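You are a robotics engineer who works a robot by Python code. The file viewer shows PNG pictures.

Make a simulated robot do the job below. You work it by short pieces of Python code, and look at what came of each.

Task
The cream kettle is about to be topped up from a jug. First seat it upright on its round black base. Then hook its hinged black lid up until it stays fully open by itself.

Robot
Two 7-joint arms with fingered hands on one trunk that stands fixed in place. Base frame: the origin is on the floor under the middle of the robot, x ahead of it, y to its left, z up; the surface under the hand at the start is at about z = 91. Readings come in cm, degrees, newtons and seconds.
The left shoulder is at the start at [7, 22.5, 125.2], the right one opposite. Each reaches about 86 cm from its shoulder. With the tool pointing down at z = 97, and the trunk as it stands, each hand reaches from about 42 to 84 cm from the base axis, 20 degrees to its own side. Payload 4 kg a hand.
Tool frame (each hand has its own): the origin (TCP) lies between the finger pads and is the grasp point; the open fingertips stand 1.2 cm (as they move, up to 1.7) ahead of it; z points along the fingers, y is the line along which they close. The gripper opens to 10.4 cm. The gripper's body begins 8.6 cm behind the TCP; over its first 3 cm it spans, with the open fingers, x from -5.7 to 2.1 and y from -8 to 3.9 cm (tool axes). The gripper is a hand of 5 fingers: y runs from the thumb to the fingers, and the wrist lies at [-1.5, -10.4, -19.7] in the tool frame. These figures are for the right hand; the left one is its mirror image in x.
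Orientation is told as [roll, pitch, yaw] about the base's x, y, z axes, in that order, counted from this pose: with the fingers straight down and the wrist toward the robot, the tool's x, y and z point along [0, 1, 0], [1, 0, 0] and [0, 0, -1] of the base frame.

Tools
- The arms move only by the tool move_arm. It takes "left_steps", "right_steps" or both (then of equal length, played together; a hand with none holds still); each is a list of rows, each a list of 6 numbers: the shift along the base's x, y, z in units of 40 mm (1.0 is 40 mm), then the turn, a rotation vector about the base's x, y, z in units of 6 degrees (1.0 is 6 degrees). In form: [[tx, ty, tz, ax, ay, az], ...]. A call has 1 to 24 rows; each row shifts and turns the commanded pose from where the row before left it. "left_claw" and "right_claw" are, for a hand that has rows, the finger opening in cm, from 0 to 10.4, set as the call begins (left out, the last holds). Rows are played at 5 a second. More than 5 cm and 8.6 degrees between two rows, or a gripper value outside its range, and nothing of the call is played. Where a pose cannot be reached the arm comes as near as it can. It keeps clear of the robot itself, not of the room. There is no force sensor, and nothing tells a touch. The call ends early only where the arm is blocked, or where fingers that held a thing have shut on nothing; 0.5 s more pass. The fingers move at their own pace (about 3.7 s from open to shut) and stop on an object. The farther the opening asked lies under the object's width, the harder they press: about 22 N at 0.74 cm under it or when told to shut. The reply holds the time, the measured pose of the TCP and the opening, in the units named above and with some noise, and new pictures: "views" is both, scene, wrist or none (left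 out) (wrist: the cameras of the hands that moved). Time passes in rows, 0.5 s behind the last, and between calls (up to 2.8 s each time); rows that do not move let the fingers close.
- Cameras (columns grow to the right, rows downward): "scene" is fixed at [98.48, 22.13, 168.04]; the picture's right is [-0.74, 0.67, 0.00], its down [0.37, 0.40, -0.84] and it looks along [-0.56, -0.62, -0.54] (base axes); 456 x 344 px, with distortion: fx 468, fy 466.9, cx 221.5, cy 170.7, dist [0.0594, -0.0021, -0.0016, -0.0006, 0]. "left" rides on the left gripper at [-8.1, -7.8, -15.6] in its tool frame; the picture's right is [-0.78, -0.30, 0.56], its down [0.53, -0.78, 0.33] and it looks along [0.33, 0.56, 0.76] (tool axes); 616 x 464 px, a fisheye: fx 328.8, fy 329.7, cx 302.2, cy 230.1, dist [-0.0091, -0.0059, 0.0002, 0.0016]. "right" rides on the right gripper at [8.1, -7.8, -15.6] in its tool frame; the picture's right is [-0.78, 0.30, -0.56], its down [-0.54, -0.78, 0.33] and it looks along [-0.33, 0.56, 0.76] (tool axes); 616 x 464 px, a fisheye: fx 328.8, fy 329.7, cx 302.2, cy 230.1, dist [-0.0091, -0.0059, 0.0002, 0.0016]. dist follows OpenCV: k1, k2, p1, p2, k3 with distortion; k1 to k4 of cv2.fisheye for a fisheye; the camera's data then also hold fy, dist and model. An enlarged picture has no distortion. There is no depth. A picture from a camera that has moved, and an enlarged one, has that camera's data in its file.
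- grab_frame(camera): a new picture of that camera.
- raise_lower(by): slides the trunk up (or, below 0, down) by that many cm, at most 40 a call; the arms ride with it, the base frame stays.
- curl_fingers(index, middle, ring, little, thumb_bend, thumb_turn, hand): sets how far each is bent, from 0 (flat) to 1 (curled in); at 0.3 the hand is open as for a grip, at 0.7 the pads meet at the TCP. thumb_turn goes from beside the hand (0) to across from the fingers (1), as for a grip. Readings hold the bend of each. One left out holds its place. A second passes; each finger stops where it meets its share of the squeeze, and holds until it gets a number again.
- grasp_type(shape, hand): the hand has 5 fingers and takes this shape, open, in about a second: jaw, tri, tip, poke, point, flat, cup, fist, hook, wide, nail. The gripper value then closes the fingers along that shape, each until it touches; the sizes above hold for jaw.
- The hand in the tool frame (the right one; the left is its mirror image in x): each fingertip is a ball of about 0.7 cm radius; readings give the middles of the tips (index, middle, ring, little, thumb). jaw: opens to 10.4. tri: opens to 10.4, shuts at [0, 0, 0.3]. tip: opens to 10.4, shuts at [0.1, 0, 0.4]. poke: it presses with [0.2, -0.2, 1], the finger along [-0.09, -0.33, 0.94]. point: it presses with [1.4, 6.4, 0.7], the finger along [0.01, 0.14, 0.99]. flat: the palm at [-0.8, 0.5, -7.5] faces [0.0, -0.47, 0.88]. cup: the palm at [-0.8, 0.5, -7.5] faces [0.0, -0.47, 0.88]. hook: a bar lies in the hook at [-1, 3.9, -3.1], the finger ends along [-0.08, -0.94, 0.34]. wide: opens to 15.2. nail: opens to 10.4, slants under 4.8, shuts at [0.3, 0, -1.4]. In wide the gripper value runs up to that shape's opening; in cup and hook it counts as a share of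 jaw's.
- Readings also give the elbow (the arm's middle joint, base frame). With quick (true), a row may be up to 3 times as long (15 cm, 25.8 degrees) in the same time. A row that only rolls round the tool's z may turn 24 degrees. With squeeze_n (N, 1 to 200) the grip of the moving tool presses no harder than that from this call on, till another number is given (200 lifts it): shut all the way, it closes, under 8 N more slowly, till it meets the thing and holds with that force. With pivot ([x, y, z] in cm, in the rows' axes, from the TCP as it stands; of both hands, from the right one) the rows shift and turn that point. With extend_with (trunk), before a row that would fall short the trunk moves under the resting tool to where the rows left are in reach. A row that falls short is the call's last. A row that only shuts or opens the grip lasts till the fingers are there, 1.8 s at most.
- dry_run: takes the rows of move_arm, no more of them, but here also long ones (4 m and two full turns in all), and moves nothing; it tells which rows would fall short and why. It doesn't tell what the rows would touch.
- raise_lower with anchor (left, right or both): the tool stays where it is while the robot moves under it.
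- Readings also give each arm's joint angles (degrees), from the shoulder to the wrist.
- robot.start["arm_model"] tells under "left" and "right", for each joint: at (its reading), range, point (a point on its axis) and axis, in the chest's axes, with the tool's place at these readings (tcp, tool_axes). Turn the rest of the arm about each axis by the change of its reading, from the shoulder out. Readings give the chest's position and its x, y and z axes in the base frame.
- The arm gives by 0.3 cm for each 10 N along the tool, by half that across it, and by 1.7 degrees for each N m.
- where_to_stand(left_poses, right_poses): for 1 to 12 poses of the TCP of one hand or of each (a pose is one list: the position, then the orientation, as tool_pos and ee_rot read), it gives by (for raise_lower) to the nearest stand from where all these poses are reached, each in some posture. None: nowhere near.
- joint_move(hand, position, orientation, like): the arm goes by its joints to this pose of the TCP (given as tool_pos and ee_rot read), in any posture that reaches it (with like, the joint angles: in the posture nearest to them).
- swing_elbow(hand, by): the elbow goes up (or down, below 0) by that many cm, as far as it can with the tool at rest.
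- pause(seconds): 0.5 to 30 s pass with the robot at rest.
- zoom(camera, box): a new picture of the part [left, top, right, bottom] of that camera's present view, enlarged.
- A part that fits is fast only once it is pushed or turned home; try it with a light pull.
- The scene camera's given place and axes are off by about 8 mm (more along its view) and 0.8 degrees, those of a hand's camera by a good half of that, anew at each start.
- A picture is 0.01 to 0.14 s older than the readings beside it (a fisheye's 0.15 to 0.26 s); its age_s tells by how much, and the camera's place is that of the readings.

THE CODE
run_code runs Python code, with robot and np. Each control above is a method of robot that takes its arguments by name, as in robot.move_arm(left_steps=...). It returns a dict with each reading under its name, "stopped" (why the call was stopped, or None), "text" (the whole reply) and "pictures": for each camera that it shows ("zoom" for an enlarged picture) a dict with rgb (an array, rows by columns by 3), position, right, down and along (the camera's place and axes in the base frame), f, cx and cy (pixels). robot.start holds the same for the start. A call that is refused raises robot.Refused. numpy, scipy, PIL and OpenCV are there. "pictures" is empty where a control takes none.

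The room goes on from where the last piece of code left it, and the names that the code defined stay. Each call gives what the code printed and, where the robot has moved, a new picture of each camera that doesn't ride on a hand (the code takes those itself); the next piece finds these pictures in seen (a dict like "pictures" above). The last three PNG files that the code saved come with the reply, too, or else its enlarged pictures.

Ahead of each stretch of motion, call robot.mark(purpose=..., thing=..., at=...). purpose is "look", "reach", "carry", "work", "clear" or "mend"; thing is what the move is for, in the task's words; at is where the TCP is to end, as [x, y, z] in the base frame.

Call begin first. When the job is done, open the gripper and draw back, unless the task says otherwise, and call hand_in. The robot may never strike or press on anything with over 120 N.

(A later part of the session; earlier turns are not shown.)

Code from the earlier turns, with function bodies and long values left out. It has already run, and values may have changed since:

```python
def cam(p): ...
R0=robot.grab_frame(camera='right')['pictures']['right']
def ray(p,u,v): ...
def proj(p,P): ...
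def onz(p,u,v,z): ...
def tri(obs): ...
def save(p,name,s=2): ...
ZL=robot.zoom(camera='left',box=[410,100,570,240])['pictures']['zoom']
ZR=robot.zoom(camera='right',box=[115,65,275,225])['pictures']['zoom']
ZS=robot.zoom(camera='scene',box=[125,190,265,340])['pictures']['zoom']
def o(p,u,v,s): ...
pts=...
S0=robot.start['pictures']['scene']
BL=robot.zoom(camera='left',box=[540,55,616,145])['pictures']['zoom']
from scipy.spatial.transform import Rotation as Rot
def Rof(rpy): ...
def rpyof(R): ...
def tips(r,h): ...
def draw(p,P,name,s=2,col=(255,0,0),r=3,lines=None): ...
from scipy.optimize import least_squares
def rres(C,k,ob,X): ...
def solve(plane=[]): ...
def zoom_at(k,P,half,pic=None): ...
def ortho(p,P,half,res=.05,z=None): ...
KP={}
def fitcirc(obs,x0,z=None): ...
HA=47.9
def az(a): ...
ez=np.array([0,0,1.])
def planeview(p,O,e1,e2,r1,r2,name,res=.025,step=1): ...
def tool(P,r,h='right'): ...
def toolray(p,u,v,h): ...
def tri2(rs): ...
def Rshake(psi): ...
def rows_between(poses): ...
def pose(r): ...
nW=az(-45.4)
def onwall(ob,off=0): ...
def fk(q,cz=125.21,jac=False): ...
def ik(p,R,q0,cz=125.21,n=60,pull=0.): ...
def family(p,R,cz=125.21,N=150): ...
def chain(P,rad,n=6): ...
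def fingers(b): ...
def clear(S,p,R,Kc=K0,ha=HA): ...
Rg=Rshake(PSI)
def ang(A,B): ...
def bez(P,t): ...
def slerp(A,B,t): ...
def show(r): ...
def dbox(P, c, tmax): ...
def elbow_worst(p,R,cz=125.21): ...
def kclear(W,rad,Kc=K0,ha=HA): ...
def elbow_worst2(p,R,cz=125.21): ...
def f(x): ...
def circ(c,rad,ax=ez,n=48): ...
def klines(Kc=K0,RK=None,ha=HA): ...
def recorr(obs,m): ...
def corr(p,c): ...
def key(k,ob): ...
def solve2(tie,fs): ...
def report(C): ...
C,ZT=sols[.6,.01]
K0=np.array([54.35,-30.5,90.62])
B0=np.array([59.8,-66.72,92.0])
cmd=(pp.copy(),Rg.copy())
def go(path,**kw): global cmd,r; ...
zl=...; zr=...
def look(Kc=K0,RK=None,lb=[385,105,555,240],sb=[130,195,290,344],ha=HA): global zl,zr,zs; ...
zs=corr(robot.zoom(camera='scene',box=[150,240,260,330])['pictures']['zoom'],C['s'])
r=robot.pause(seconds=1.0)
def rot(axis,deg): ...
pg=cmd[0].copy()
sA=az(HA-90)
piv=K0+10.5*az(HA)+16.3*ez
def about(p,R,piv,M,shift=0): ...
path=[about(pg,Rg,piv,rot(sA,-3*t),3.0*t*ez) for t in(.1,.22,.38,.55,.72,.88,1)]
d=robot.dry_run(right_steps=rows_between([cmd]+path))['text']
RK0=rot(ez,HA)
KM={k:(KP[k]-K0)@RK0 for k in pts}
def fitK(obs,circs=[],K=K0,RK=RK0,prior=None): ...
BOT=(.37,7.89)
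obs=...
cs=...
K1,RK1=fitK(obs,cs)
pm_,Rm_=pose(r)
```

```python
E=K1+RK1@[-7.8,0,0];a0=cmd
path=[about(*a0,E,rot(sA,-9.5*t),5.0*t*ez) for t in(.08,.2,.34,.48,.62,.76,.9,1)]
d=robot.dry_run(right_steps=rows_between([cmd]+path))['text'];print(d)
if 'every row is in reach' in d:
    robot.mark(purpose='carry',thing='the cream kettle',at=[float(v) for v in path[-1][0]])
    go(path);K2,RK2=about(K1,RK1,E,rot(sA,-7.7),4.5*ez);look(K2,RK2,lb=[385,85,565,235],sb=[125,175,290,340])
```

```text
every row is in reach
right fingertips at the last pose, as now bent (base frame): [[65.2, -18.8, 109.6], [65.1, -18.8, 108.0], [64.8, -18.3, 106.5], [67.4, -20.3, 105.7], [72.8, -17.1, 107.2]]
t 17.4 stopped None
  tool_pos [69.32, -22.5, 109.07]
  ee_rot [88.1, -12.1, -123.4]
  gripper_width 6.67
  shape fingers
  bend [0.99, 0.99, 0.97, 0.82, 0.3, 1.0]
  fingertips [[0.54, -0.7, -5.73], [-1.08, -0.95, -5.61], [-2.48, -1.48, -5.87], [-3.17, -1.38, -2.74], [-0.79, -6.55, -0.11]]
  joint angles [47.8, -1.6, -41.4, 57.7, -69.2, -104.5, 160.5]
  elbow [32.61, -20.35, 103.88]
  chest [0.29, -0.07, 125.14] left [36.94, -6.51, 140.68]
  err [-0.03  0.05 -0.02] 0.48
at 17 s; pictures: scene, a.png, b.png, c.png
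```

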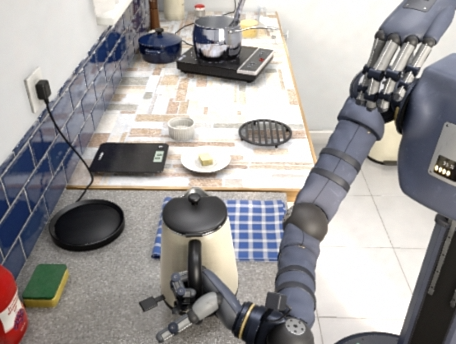

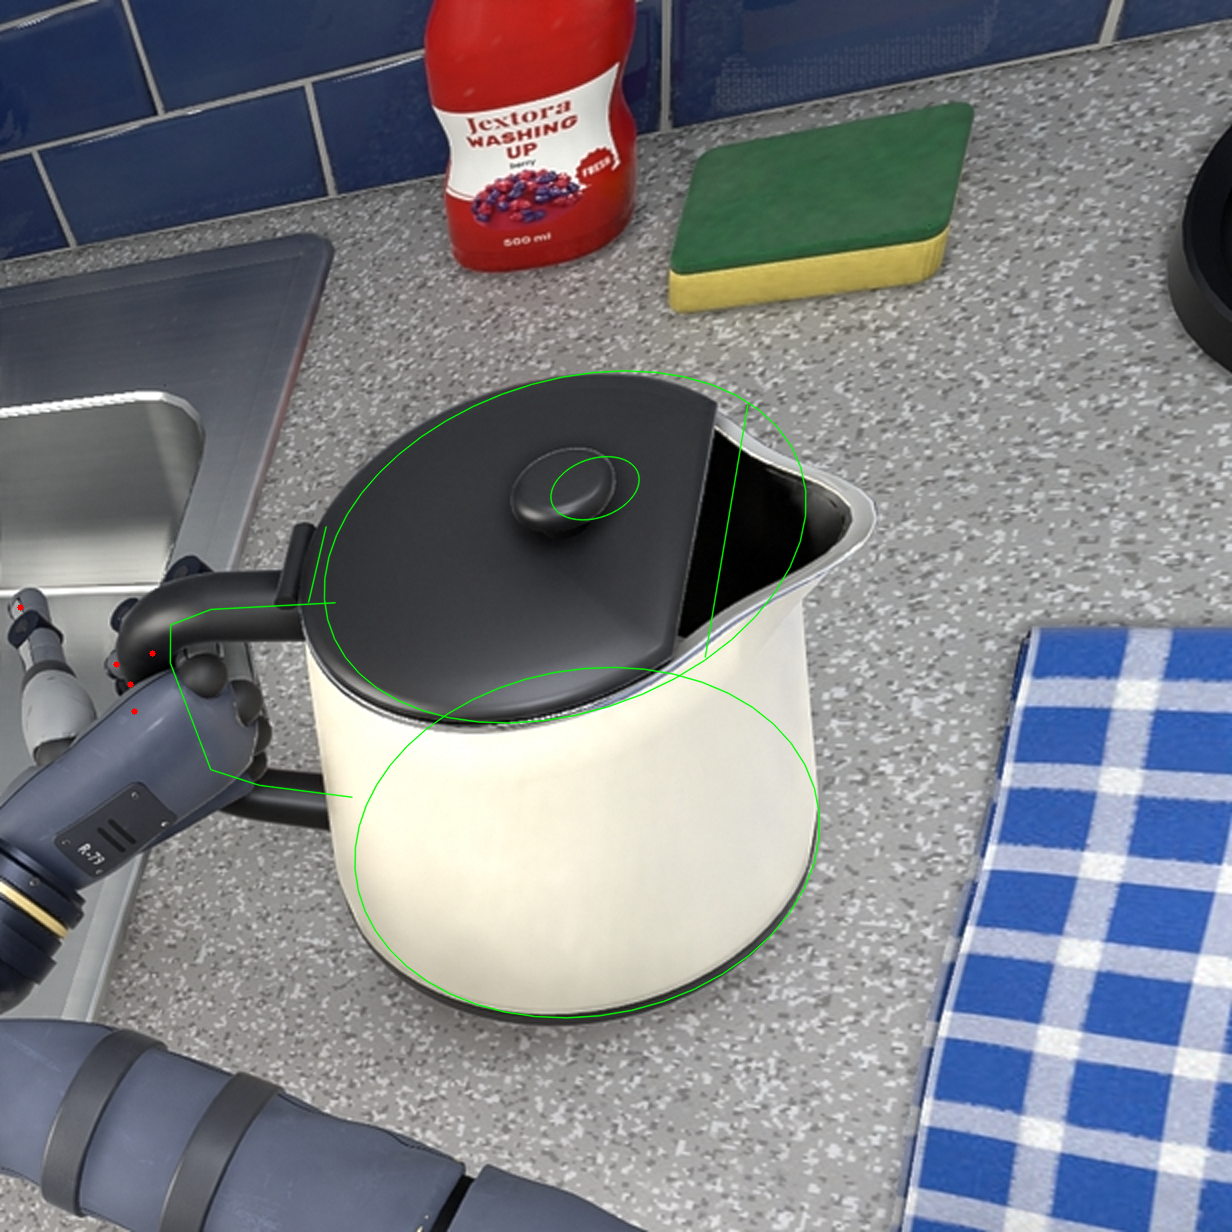

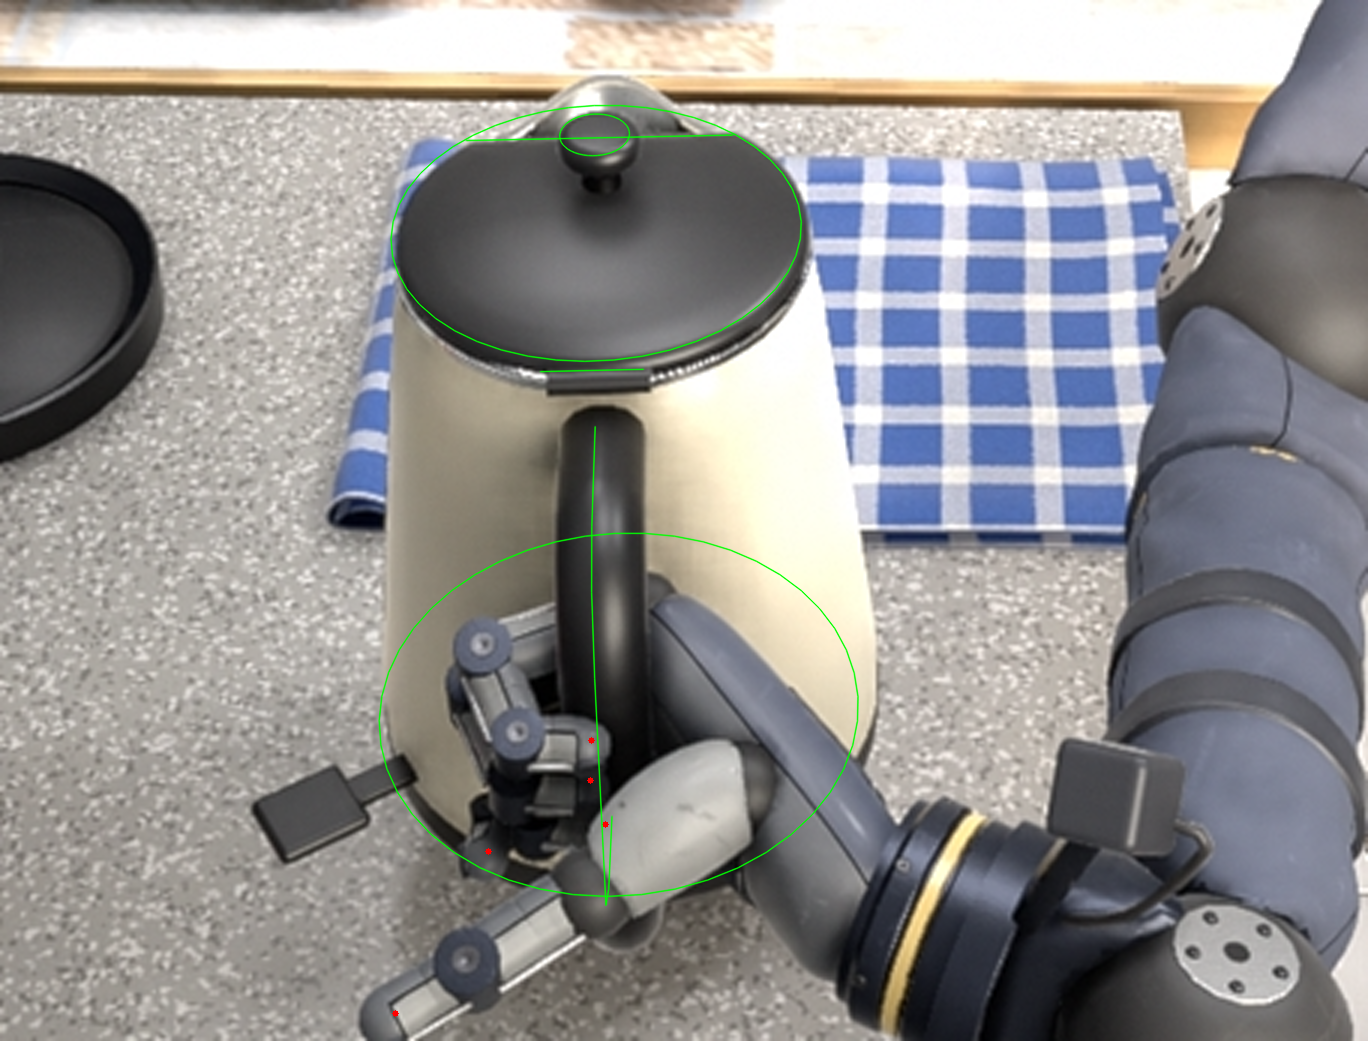

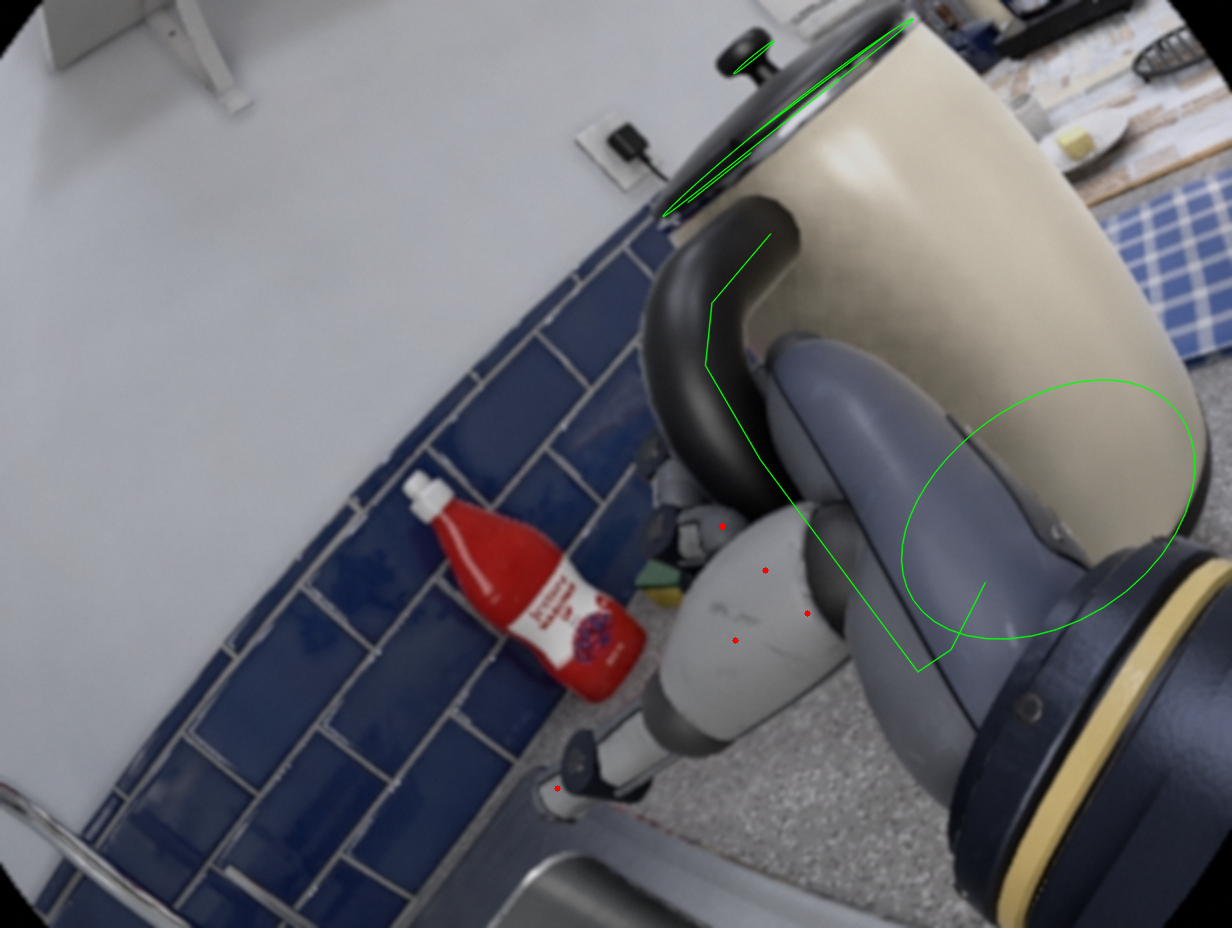

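```python
obs=[(k,o(zl,*q,2)) for k,q in dict(knob=(563,484),A=(671,657),B=(717,404),h1=(287,602),h2=(305,528),sp=(876,514)).items()]+[(k,o(zs,*q,3)) for k,q in dict(knob=(598,137),A=(738,136),B=(470,140),h1=(651,382),h2=(547,384),sp=(606,74)).items()]
cs=[(BOT,o(zl,*q,2)) for q in[(380,963),(450,1008),(550,1025),(660,1009),(750,961),(800,900)]]+[(BOT,o(zs,*q,3)) for q in[(868,755),(420,815),(455,848)]]
K2,RK2=fitK(obs,cs);zr2=zr;r2=r;cmd2=cmd
pm_,Rm_=pose(r)
for h in(16,14.5,12,10,8): print(h,((K2+RK2@[12.42+(14.1-h)*.05,0,h])-pm_)@Rm_)
def hand_for(K,RK,Kn,RKn,c): M=RK@RKn.T;return (K+M@(c[0]-Kn),M@c[1])
cS0=corr(S0,C['s']);cBL2=corr(BL,C['l'])
Wp=[onz(*o(cBL2,*q,2),90.6) for q in [(0,550),(500,452),(1230,313)]];print(Wp);dW=nW@Wp[1];print('wall dist',dW-nW@B0)
print('sponge',[onz(*o(cS0,*q,3),93.8) for q in [(117,792),(200,793),(68,893),(160,893)]])
print('plug',tri([o(cS0,130,268,3),o(zr,628,141,2)]),'shelf bracket',tri([o(zr,237,100,2),o(corr(R0,C['r']),1052,82,2)]),'shelf',tri([o(zr,815,30,2),o(cS0,300,75,3)]))
```

```text
K [ 55.23 -28.93  95.4 ] tilt 1.58 toward 16 yaw 48.3 lowest 95.19 res 0.12
16 [ 1.67  1.01 -6.21]
14.5 [ 0.21  0.66 -6.18]
12 [-2.22  0.06 -6.12]
10 [-4.17 -0.41 -6.08]
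8 [-6.11 -0.89 -6.04]
[array([ 80.89, -61.5 ,  90.6 ]), array([ 71.22, -71.3 ,  90.6 ]), array([ 60.95, -81.49,  90.6 ])]
wall dist 11.281646582240398
sponge [array([ 75.47, -59.55,  93.8 ]), array([ 71.18, -55.28,  93.8 ]), array([ 82.04, -52.74,  93.8 ]), array([ 77.63, -48.46,  93.8 ])]
plug (array([ 56.97, -82.21, 122.55]), [0.16, 0.16]) shelf bracket (array([ 79.84, -60.92, 151.05]), [0.13, 0.13]) shelf (array([  14.16, -126.05,  120.38]), [1.51, 1.51])
at 17 s; pictures: none, as the robot has not moved
```

```python
HB=61.;RKB=rot(ez,HB)
def ease(n): 
    t=np.arange(1,n+1)/n;return (1-np.cos(np.pi*t))/2
Kh=B0+2.6*ez
path=[hand_for(bez([K2,K2+[1,-9,2.2],Kh+[-1.5,6,2.8],Kh],t),slerp(RK2,RKB,min(1,t*1.15)),K2,RK2,cmd2) for t in ease(20)]
d=robot.dry_run(right_steps=rows_between([cmd]+path+[hand_for(B0-.5*ez,RKB,K2,RK2,cmd2)]))['text'];print(d)
print([elbow_worst(*a)[1:] for a in path[::4]])
if 'every row is in reach' in d:
    robot.mark(purpose='carry',thing='the cream kettle',at=[float(v) for v in path[-1][0]])
    go(path);look(Kh,RKB,lb=[500,20,616,150],sb=[15,95,160,265])
```

```text
every row is in reach
right fingertips at the last pose, as now bent (base frame): [[66.9, -54.7, 106.0], [66.9, -54.8, 104.3], [66.7, -54.4, 102.9], [69.5, -55.8, 102.2], [74.0, -51.7, 103.5]]
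[(np.float64(12.6), np.float64(33.1)), (np.float64(10.9), np.float64(29.8)), (np.float64(8.6), np.float64(23.0)), (np.float64(8.4), np.float64(18.2)), (np.float64(9.7), np.float64(17.7))]
t 22.8 stopped None
  tool_pos [71.98, -57.4, 108.64]
  ee_rot [88.8, -11.0, -111.0]
  gripper_width 6.67
  shape fingers
  bend [0.99, 0.99, 0.97, 0.82, 0.3, 1.0]
  fingertips [[0.48, -0.55, -5.69], [-1.08, -0.95, -5.61], [-2.4, -1.66, -5.8], [-3.17, -1.38, -2.74], [-0.79, -6.55, -0.11]]
  joint angles [40.3, 36.3, -27.3, 63.1, -50.7, -61.1, 170.5]
  elbow [26.1, -41.18, 105.45]
  chest [0.16, -0.27, 125.09] left [36.94, -6.71, 140.69]
  err [ 0.16  0.17 -0.06] 0.52
at 23 s; pictures: scene, a.png, b.png, c.png
```

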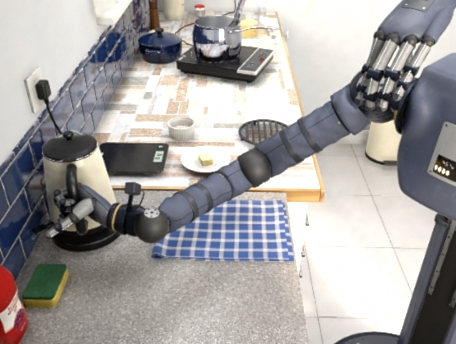

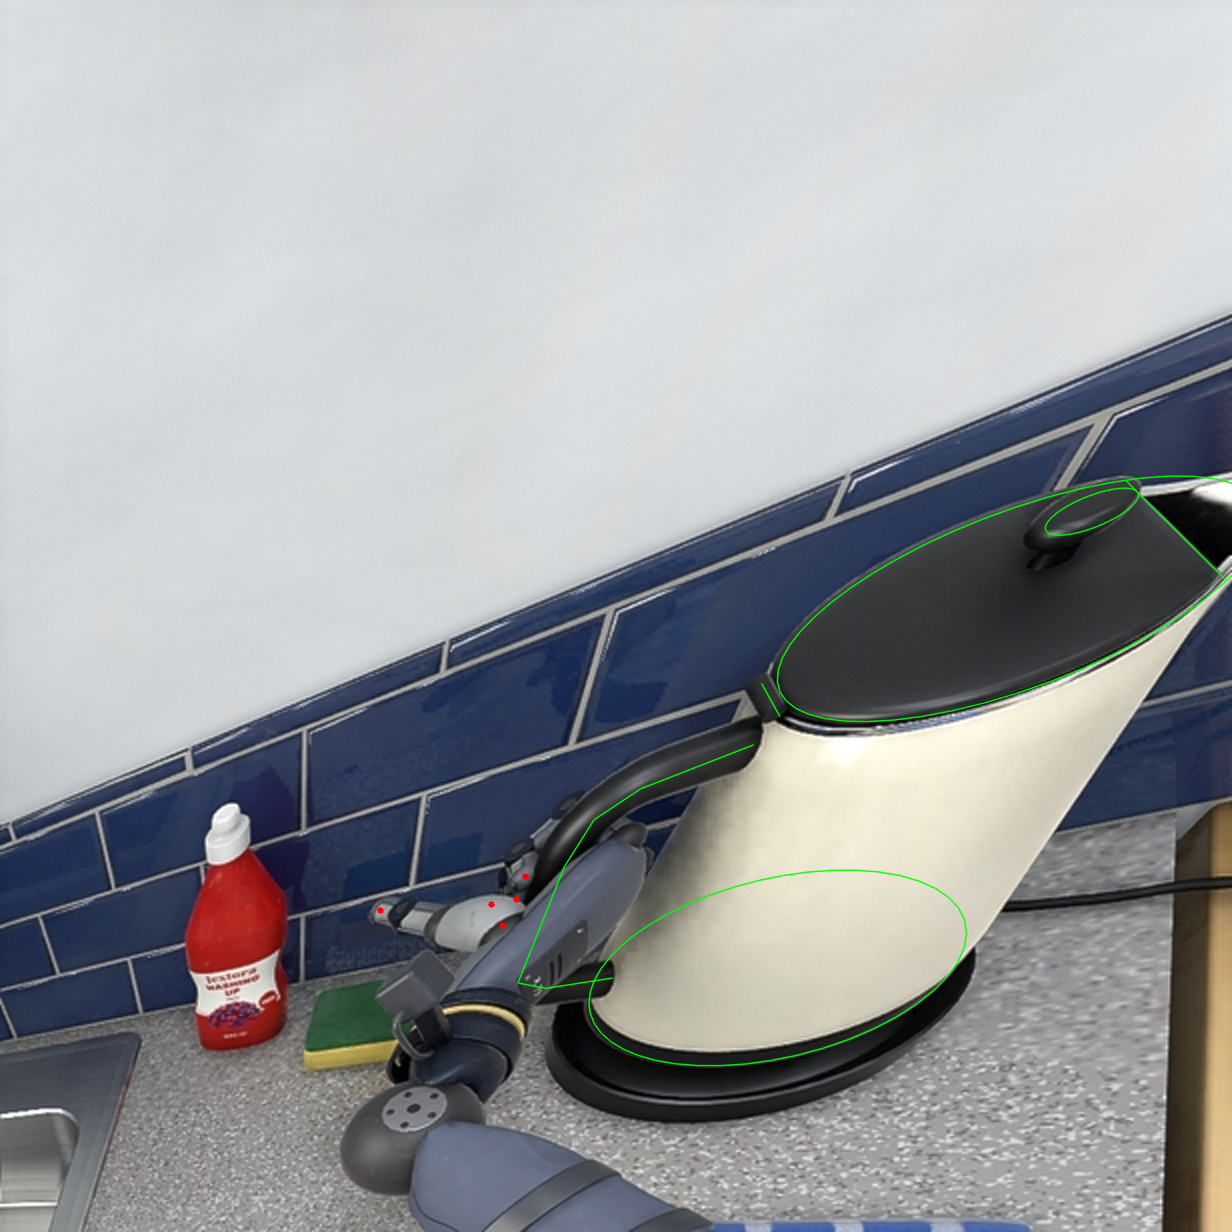

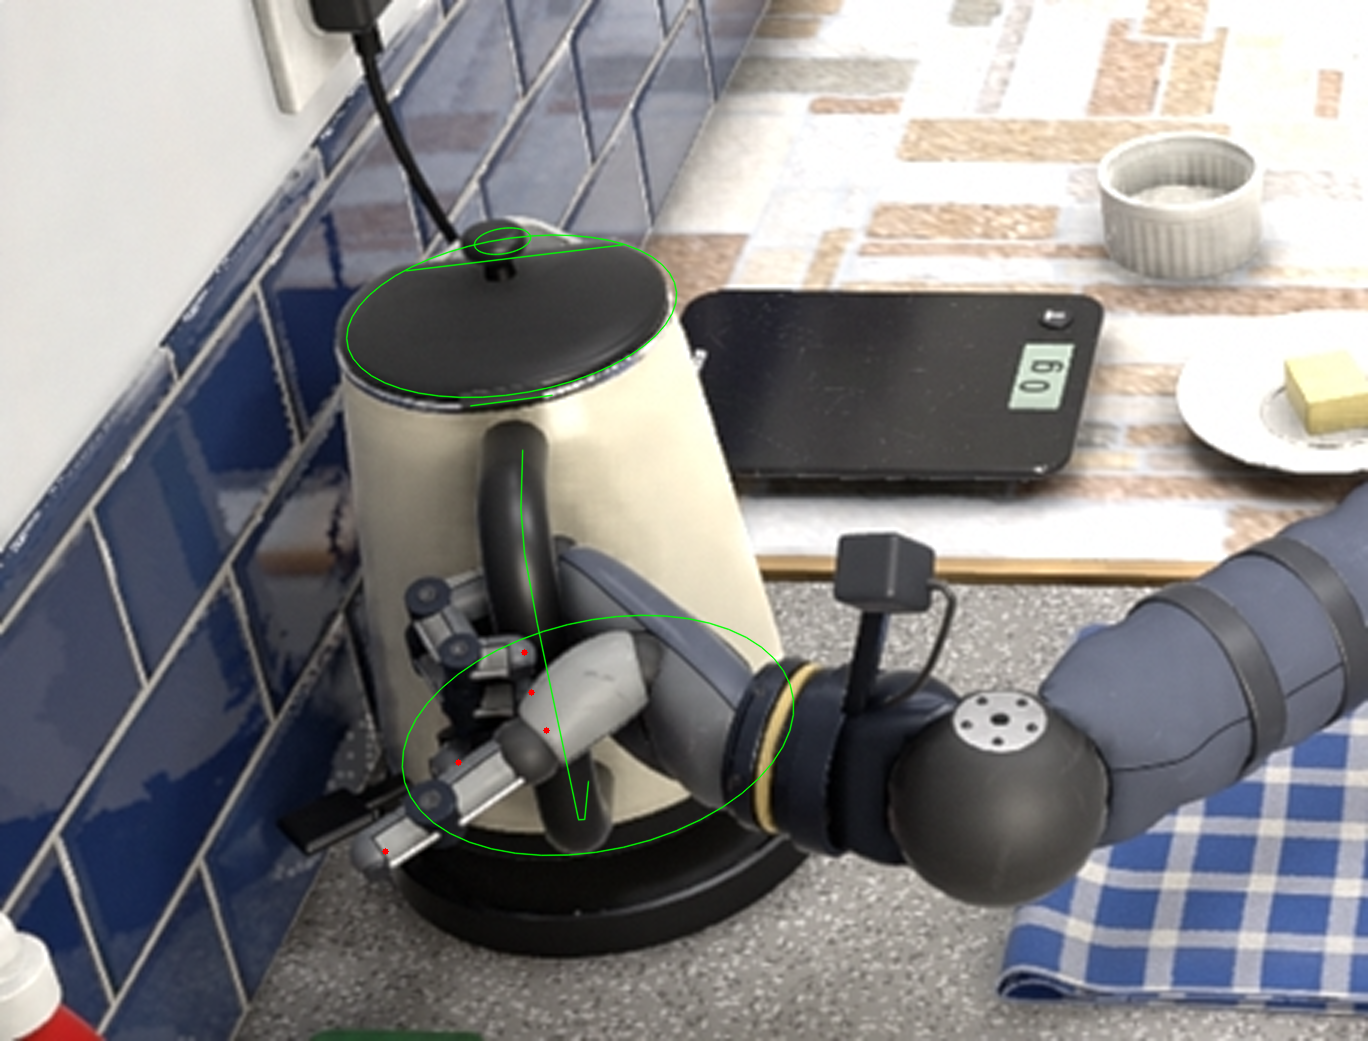

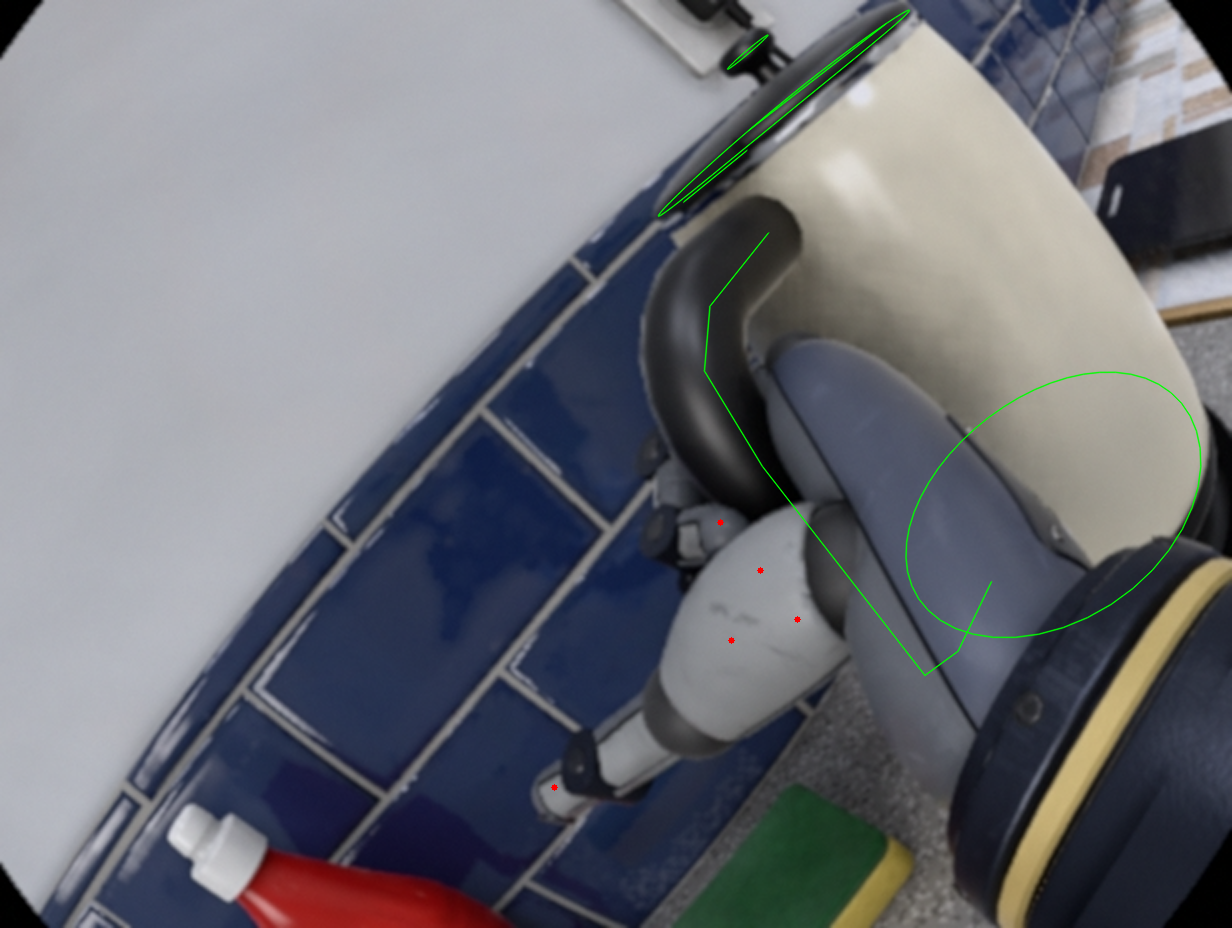

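```python
obs=[(k,o(zl,*q,2)) for k,q in dict(knob=(1085,510),A=(1218,571),h1=(775,713),h2=(755,683)).items()]+[(k,o(zs,*q,3)) for k,q in dict(knob=(495,236),h1=(541,394),h2=(461,403)).items()]
cs=[(BOT,o(zl,*q,2)) for q in[(590,1027),(630,1056),(710,1066),(800,1055),(880,1027),(935,990)]]+[((20.06,5.91),o(zs,*q,3)) for q in[(338,335),(668,295)]]
K3,RK3=fitK(obs,cs,Kh,RKB)
bl=[circ(B0+.7*ez,9.11),circ(np.r_[B0[:2],90.6],9.05)]
def gam(p,g=.55): q=dict(p);q['rgb']=(255*(p['rgb']/255.)**g).astype(np.uint8);return q
z1=corr(robot.zoom(camera='left',box=[555,85,616,140])['pictures']['zoom'],C['l']);draw(gam(z1),None,'a.png',2,lines=bl+[circ(K3+.37*RK3[:,2],7.89,RK3[:,2])])
z2=corr(robot.zoom(camera='scene',box=[30,185,135,260])['pictures']['zoom'],C['s']);draw(gam(z2),None,'b.png',3,lines=bl+[circ(K3+.37*RK3[:,2],7.89,RK3[:,2])])
```

```text
K [ 59.81 -66.5   94.6 ] tilt 1.05 toward -49 yaw 60.9 lowest 94.46 res 0.19
at 23 s; pictures: a.png, b.png
```

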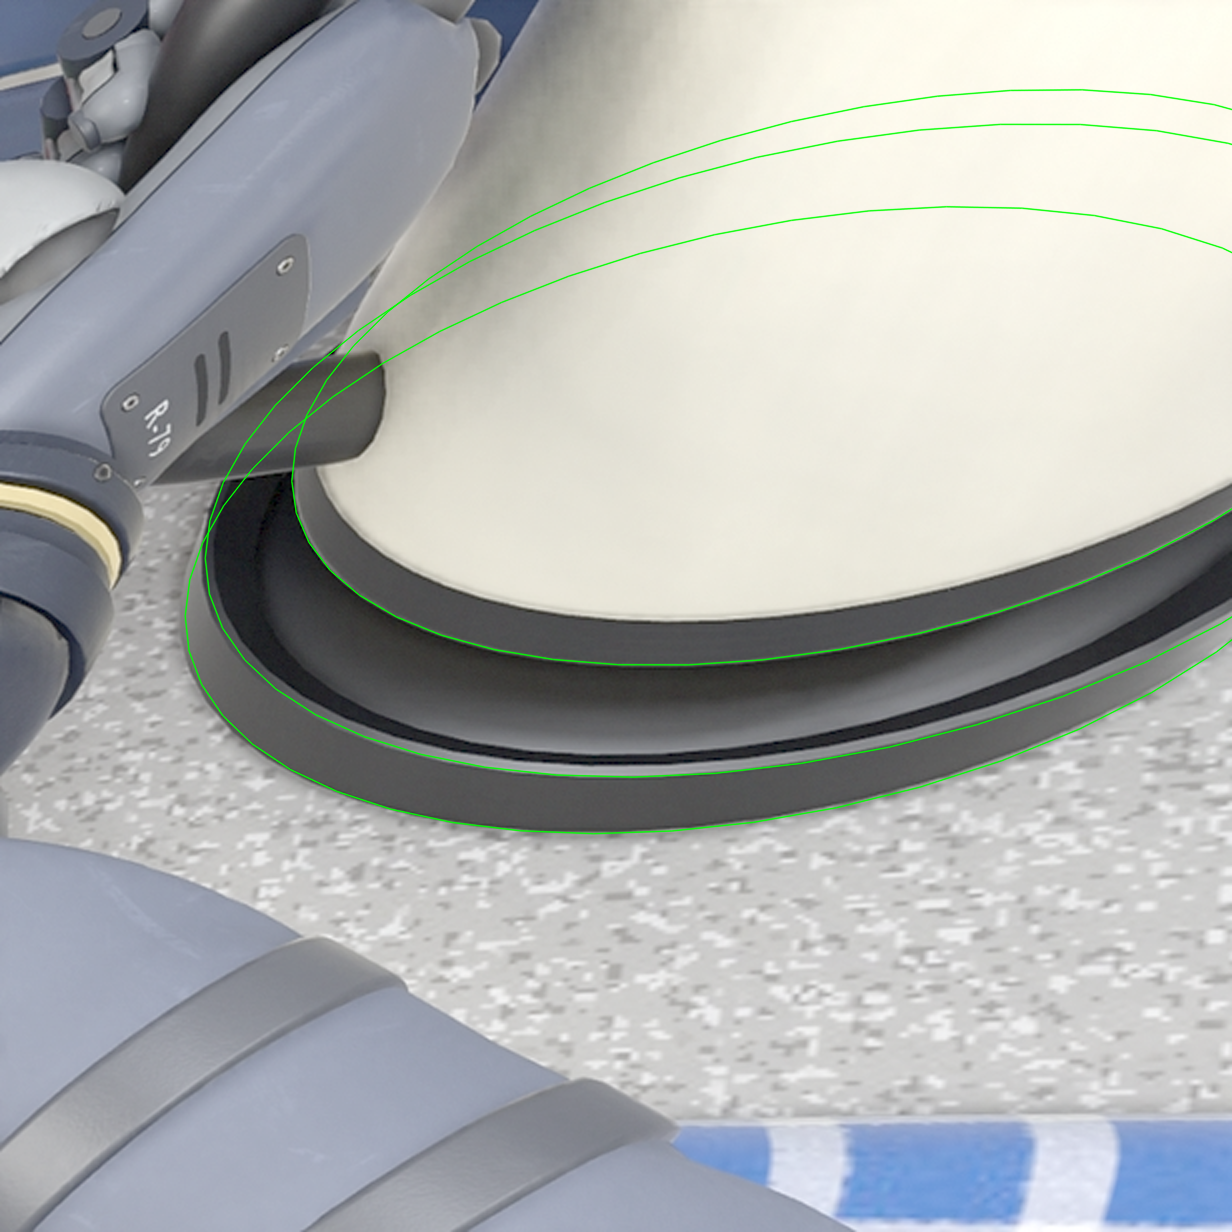

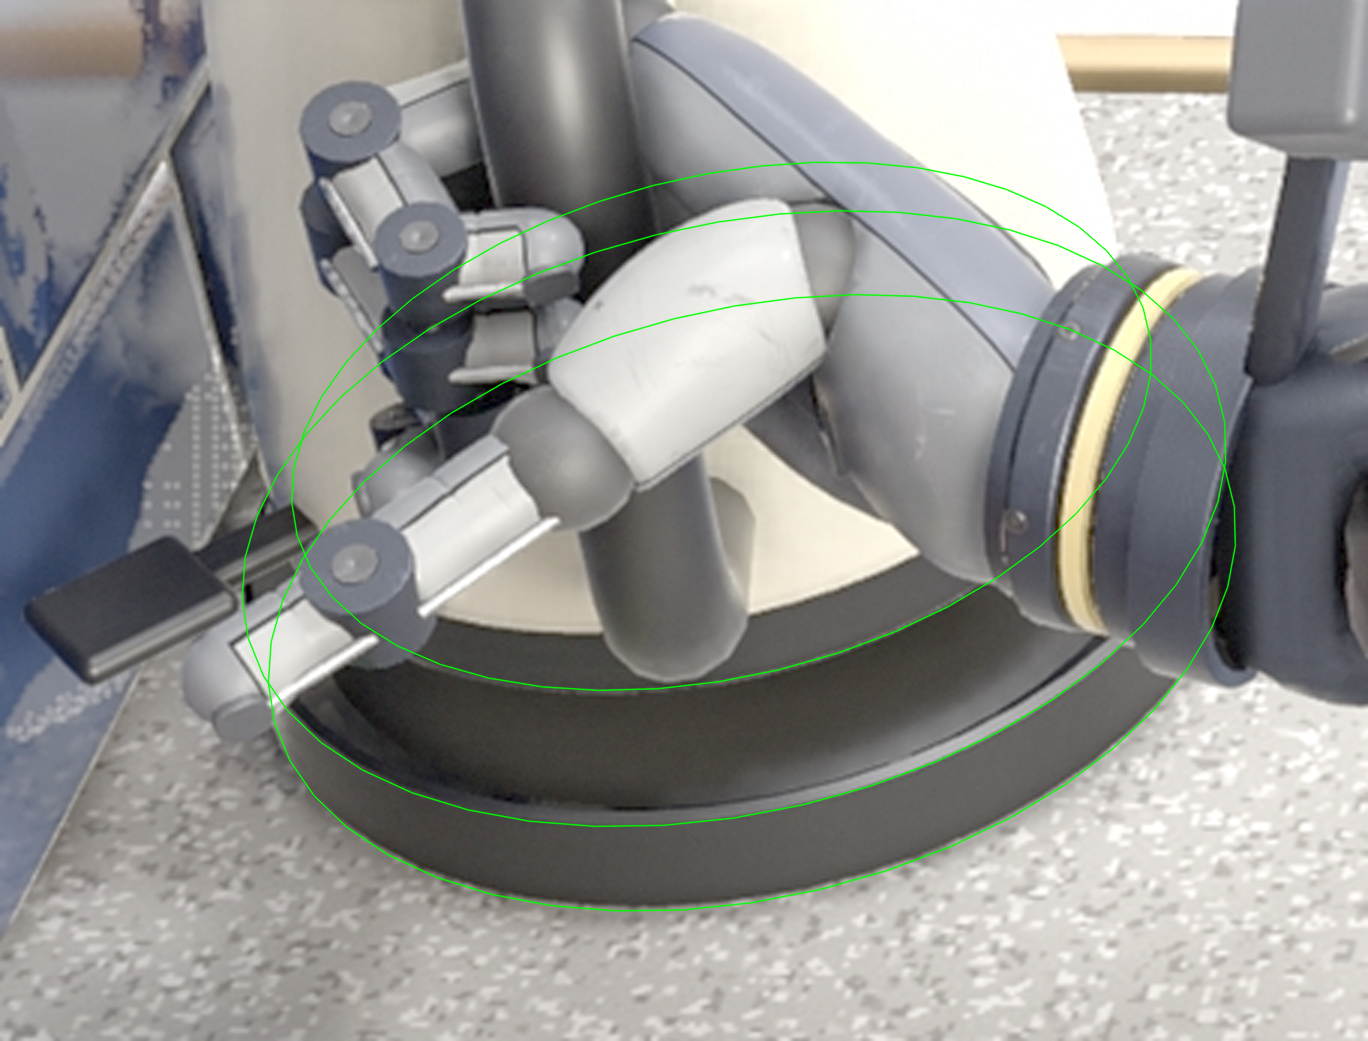

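```python
K3=np.array([59.92,-66.58,94.6]);cmd3=cmd
path=[hand_for(np.r_[K3[:2]+(B0[:2]-K3[:2])*min(1,t*2.2),K3[2]+(91.85-K3[2])*t],slerp(RK3,RKB,min(1,t*2.2)*.8),K3,RK3,cmd3) for t in(.1,.27,.45,.62,.76,.88,.96,1)]
sB=az(HB-90);pivB=np.r_[B0[:2],91.85]+11.5*az(HB)+14.5*ez
path+=[about(*path[-1],pivB,rot(sB,1.5*t),-.25*t*ez) for t in(.5,1)]
robot.mark(purpose='carry',thing='the cream kettle onto its base',at=[float(v) for v in path[-1][0]])
go(path);Kb=np.r_[B0[:2],91.9]
zl=corr(robot.zoom(camera='left',box=[550,40,616,140])['pictures']['zoom'],C['l']);draw(gam(zl,.7),None,'a.png',2,lines=klines(Kb,RKB)[1:])
zs=corr(robot.zoom(camera='scene',box=[25,125,145,260])['pictures']['zoom'],C['s']);draw(gam(zs,.7),None,'b.png',3,lines=klines(Kb,RKB)[1:])
zr=corr(robot.grab_frame(camera='right')['pictures']['right'],C['r']);draw(zr,None,'c.png',2)
```

```text
t 25.3 stopped None
  tool_pos [71.47, -57.33, 106.17]
  ee_rot [89.1, -11.2, -111.3]
  gripper_width 6.67
  shape fingers
  bend [0.99, 0.99, 0.97, 0.82, 0.3, 1.0]
  fingertips [[0.47, -0.68, -5.72], [-1.08, -0.95, -5.61], [-2.45, -1.43, -5.9], [-3.17, -1.38, -2.74], [-0.79, -6.55, -0.11]]
  joint angles [36.2, 28.0, -12.5, 59.7, -64.6, -53.6, 170.1]
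  elbow [25.8, -37.69, 102.72]
  chest [0.09, -0.1, 125.18] left [36.79, -6.41, 140.63]
  err [-0.09  0.2   0.39] 1.57
at 25 s; pictures: scene, a.png, b.png, c.png
```

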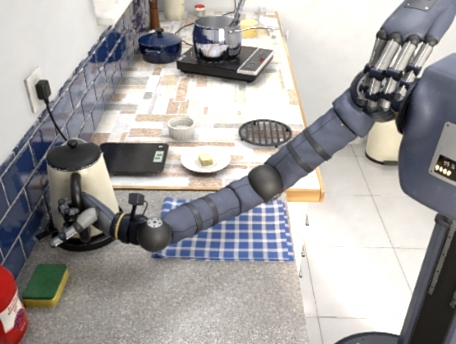

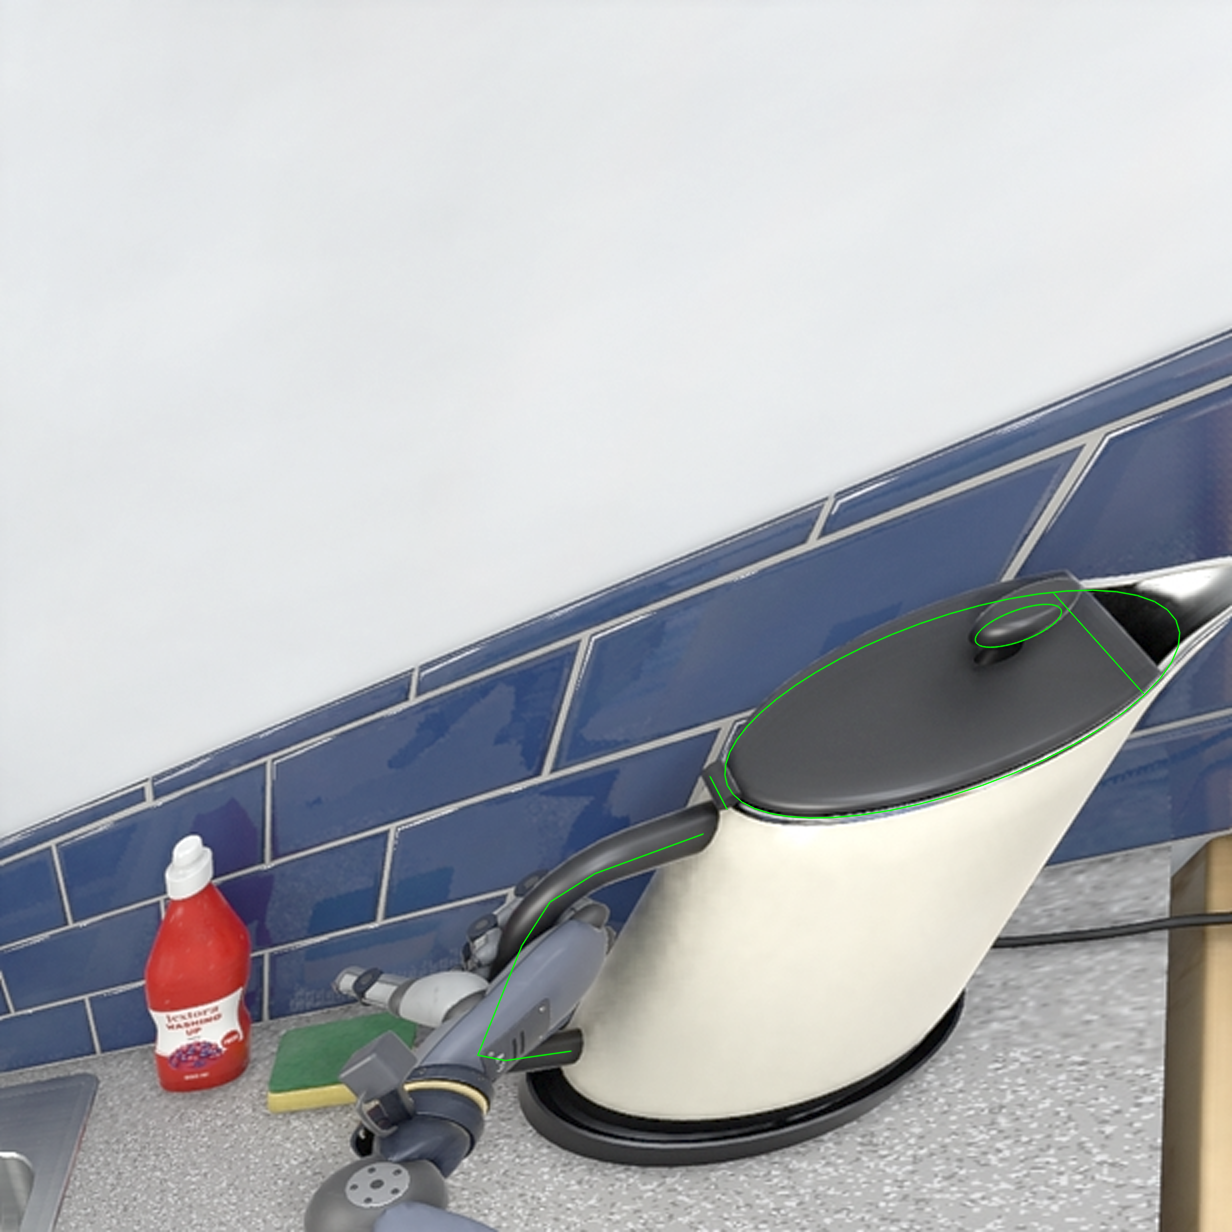

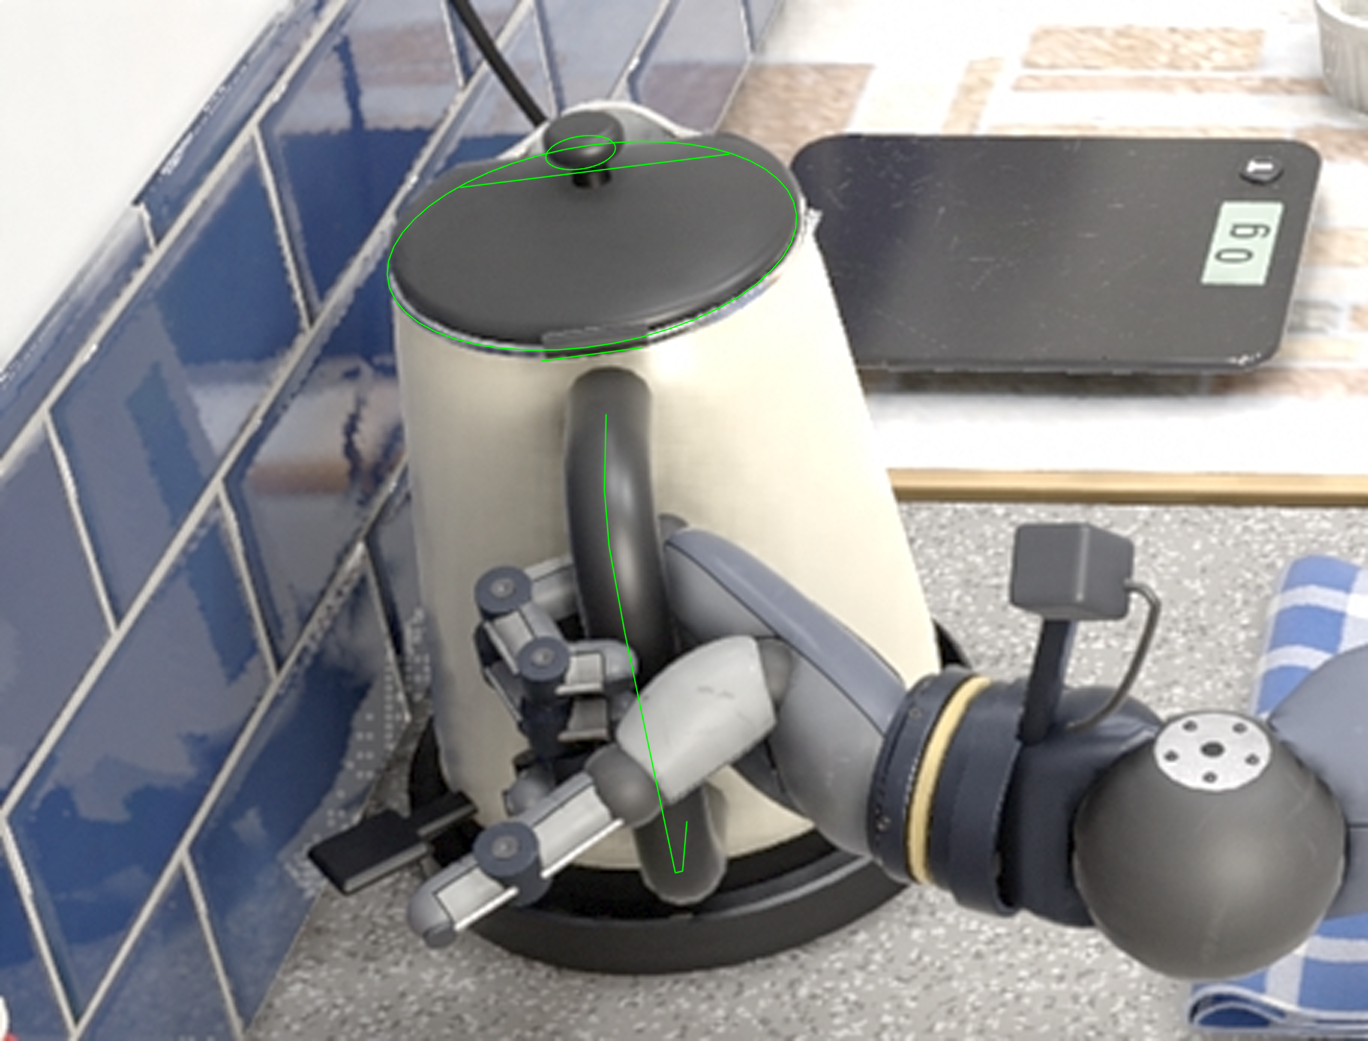

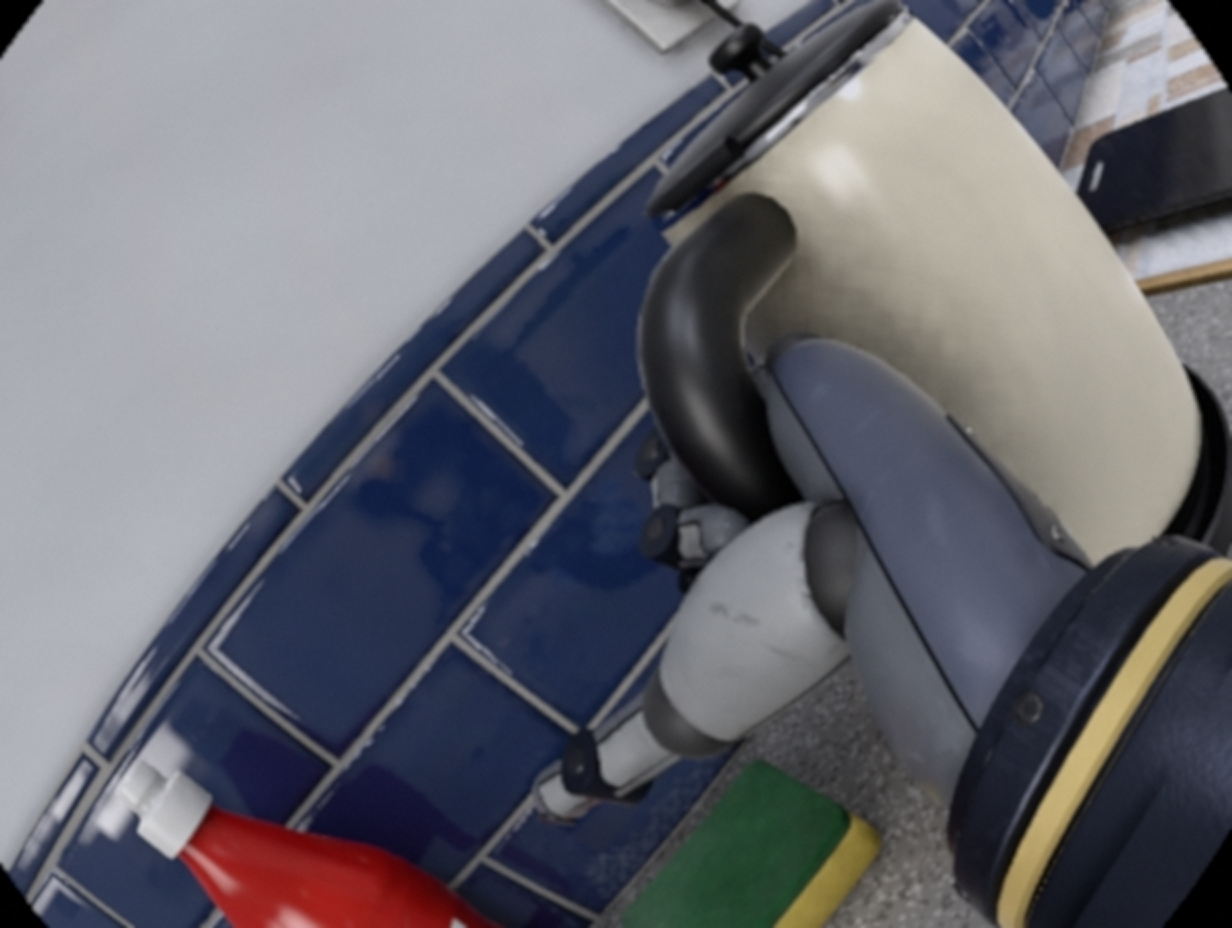

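```python
cZS,cZL,cZR=corr(ZS,C['s']),corr(ZL,C['l']),corr(ZR,C['r'])
cr=[o(cZS,*q,3) for q in[(490,832),(560,886),(630,910),(780,907),(870,864),(935,797)]]+[o(cZR,*q,2) for q in[(322,915),(355,1010),(440,1097),(560,1151),(680,1158)]]+[o(cZL,*q,2) for q in[(420,985),(550,1016),(690,990)]]
x_,e_=fitcirc(cr,[54,-30,8,92]);print('cream edge',x_,e_);CRE=(x_[3]-K0[2],x_[2])
obs=[(k,o(zl,*q,2)) for k,q in dict(knob=(1027,610),A=(1160,671),B=(1070,572),h1=(730,797),h2=(711,768)).items()]+[(k,o(zs,*q,3)) for k,q in dict(knob=(584,130),h1=(646,332),h2=(544,344),A=(733,132),B=(466,163),sp=(604,100)).items()]
cs=[(CRE,o(zl,*q,2)) for q in[(575,1090),(620,1113),(690,1120),(780,1109),(860,1080),(920,1040)]]+[(CRE,o(zs,*q,3)) for q in[(560,860),(630,868),(740,857),(805,833)]]+[((20.06,5.91),o(zs,*q,3)) for q in[(394,250),(800,195)]]
K4,RK4=fitK(obs,cs,Kb,RKB)
z1=corr(robot.zoom(camera='left',box=[558,85,616,135])['pictures']['zoom'],C['l']);draw(gam(z1,.45),None,'a.png',2,lines=bl+[circ(K4+CRE[0]*RK4[:,2],CRE[1],RK4[:,2])])
z2=corr(robot.zoom(camera='scene',box=[40,195,135,256])['pictures']['zoom'],C['s']);draw(gam(z2,.45),None,'b.png',3,lines=bl+[circ(K4+CRE[0]*RK4[:,2],CRE[1],RK4[:,2])])
z3=robot.zoom(camera='right',box=[545,165,616,285])['pictures']['zoom'];save(gam(z3,.45),'c.png',2)
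```

```text
cream edge [ 54.31 -30.6    7.74  91.87] 0.19287025924557621
K [ 59.55 -66.98  92.57] tilt 1.38 toward 78 yaw 60.2 lowest 92.38 res 0.16
at 25 s; pictures: a.png, b.png, c.png
```

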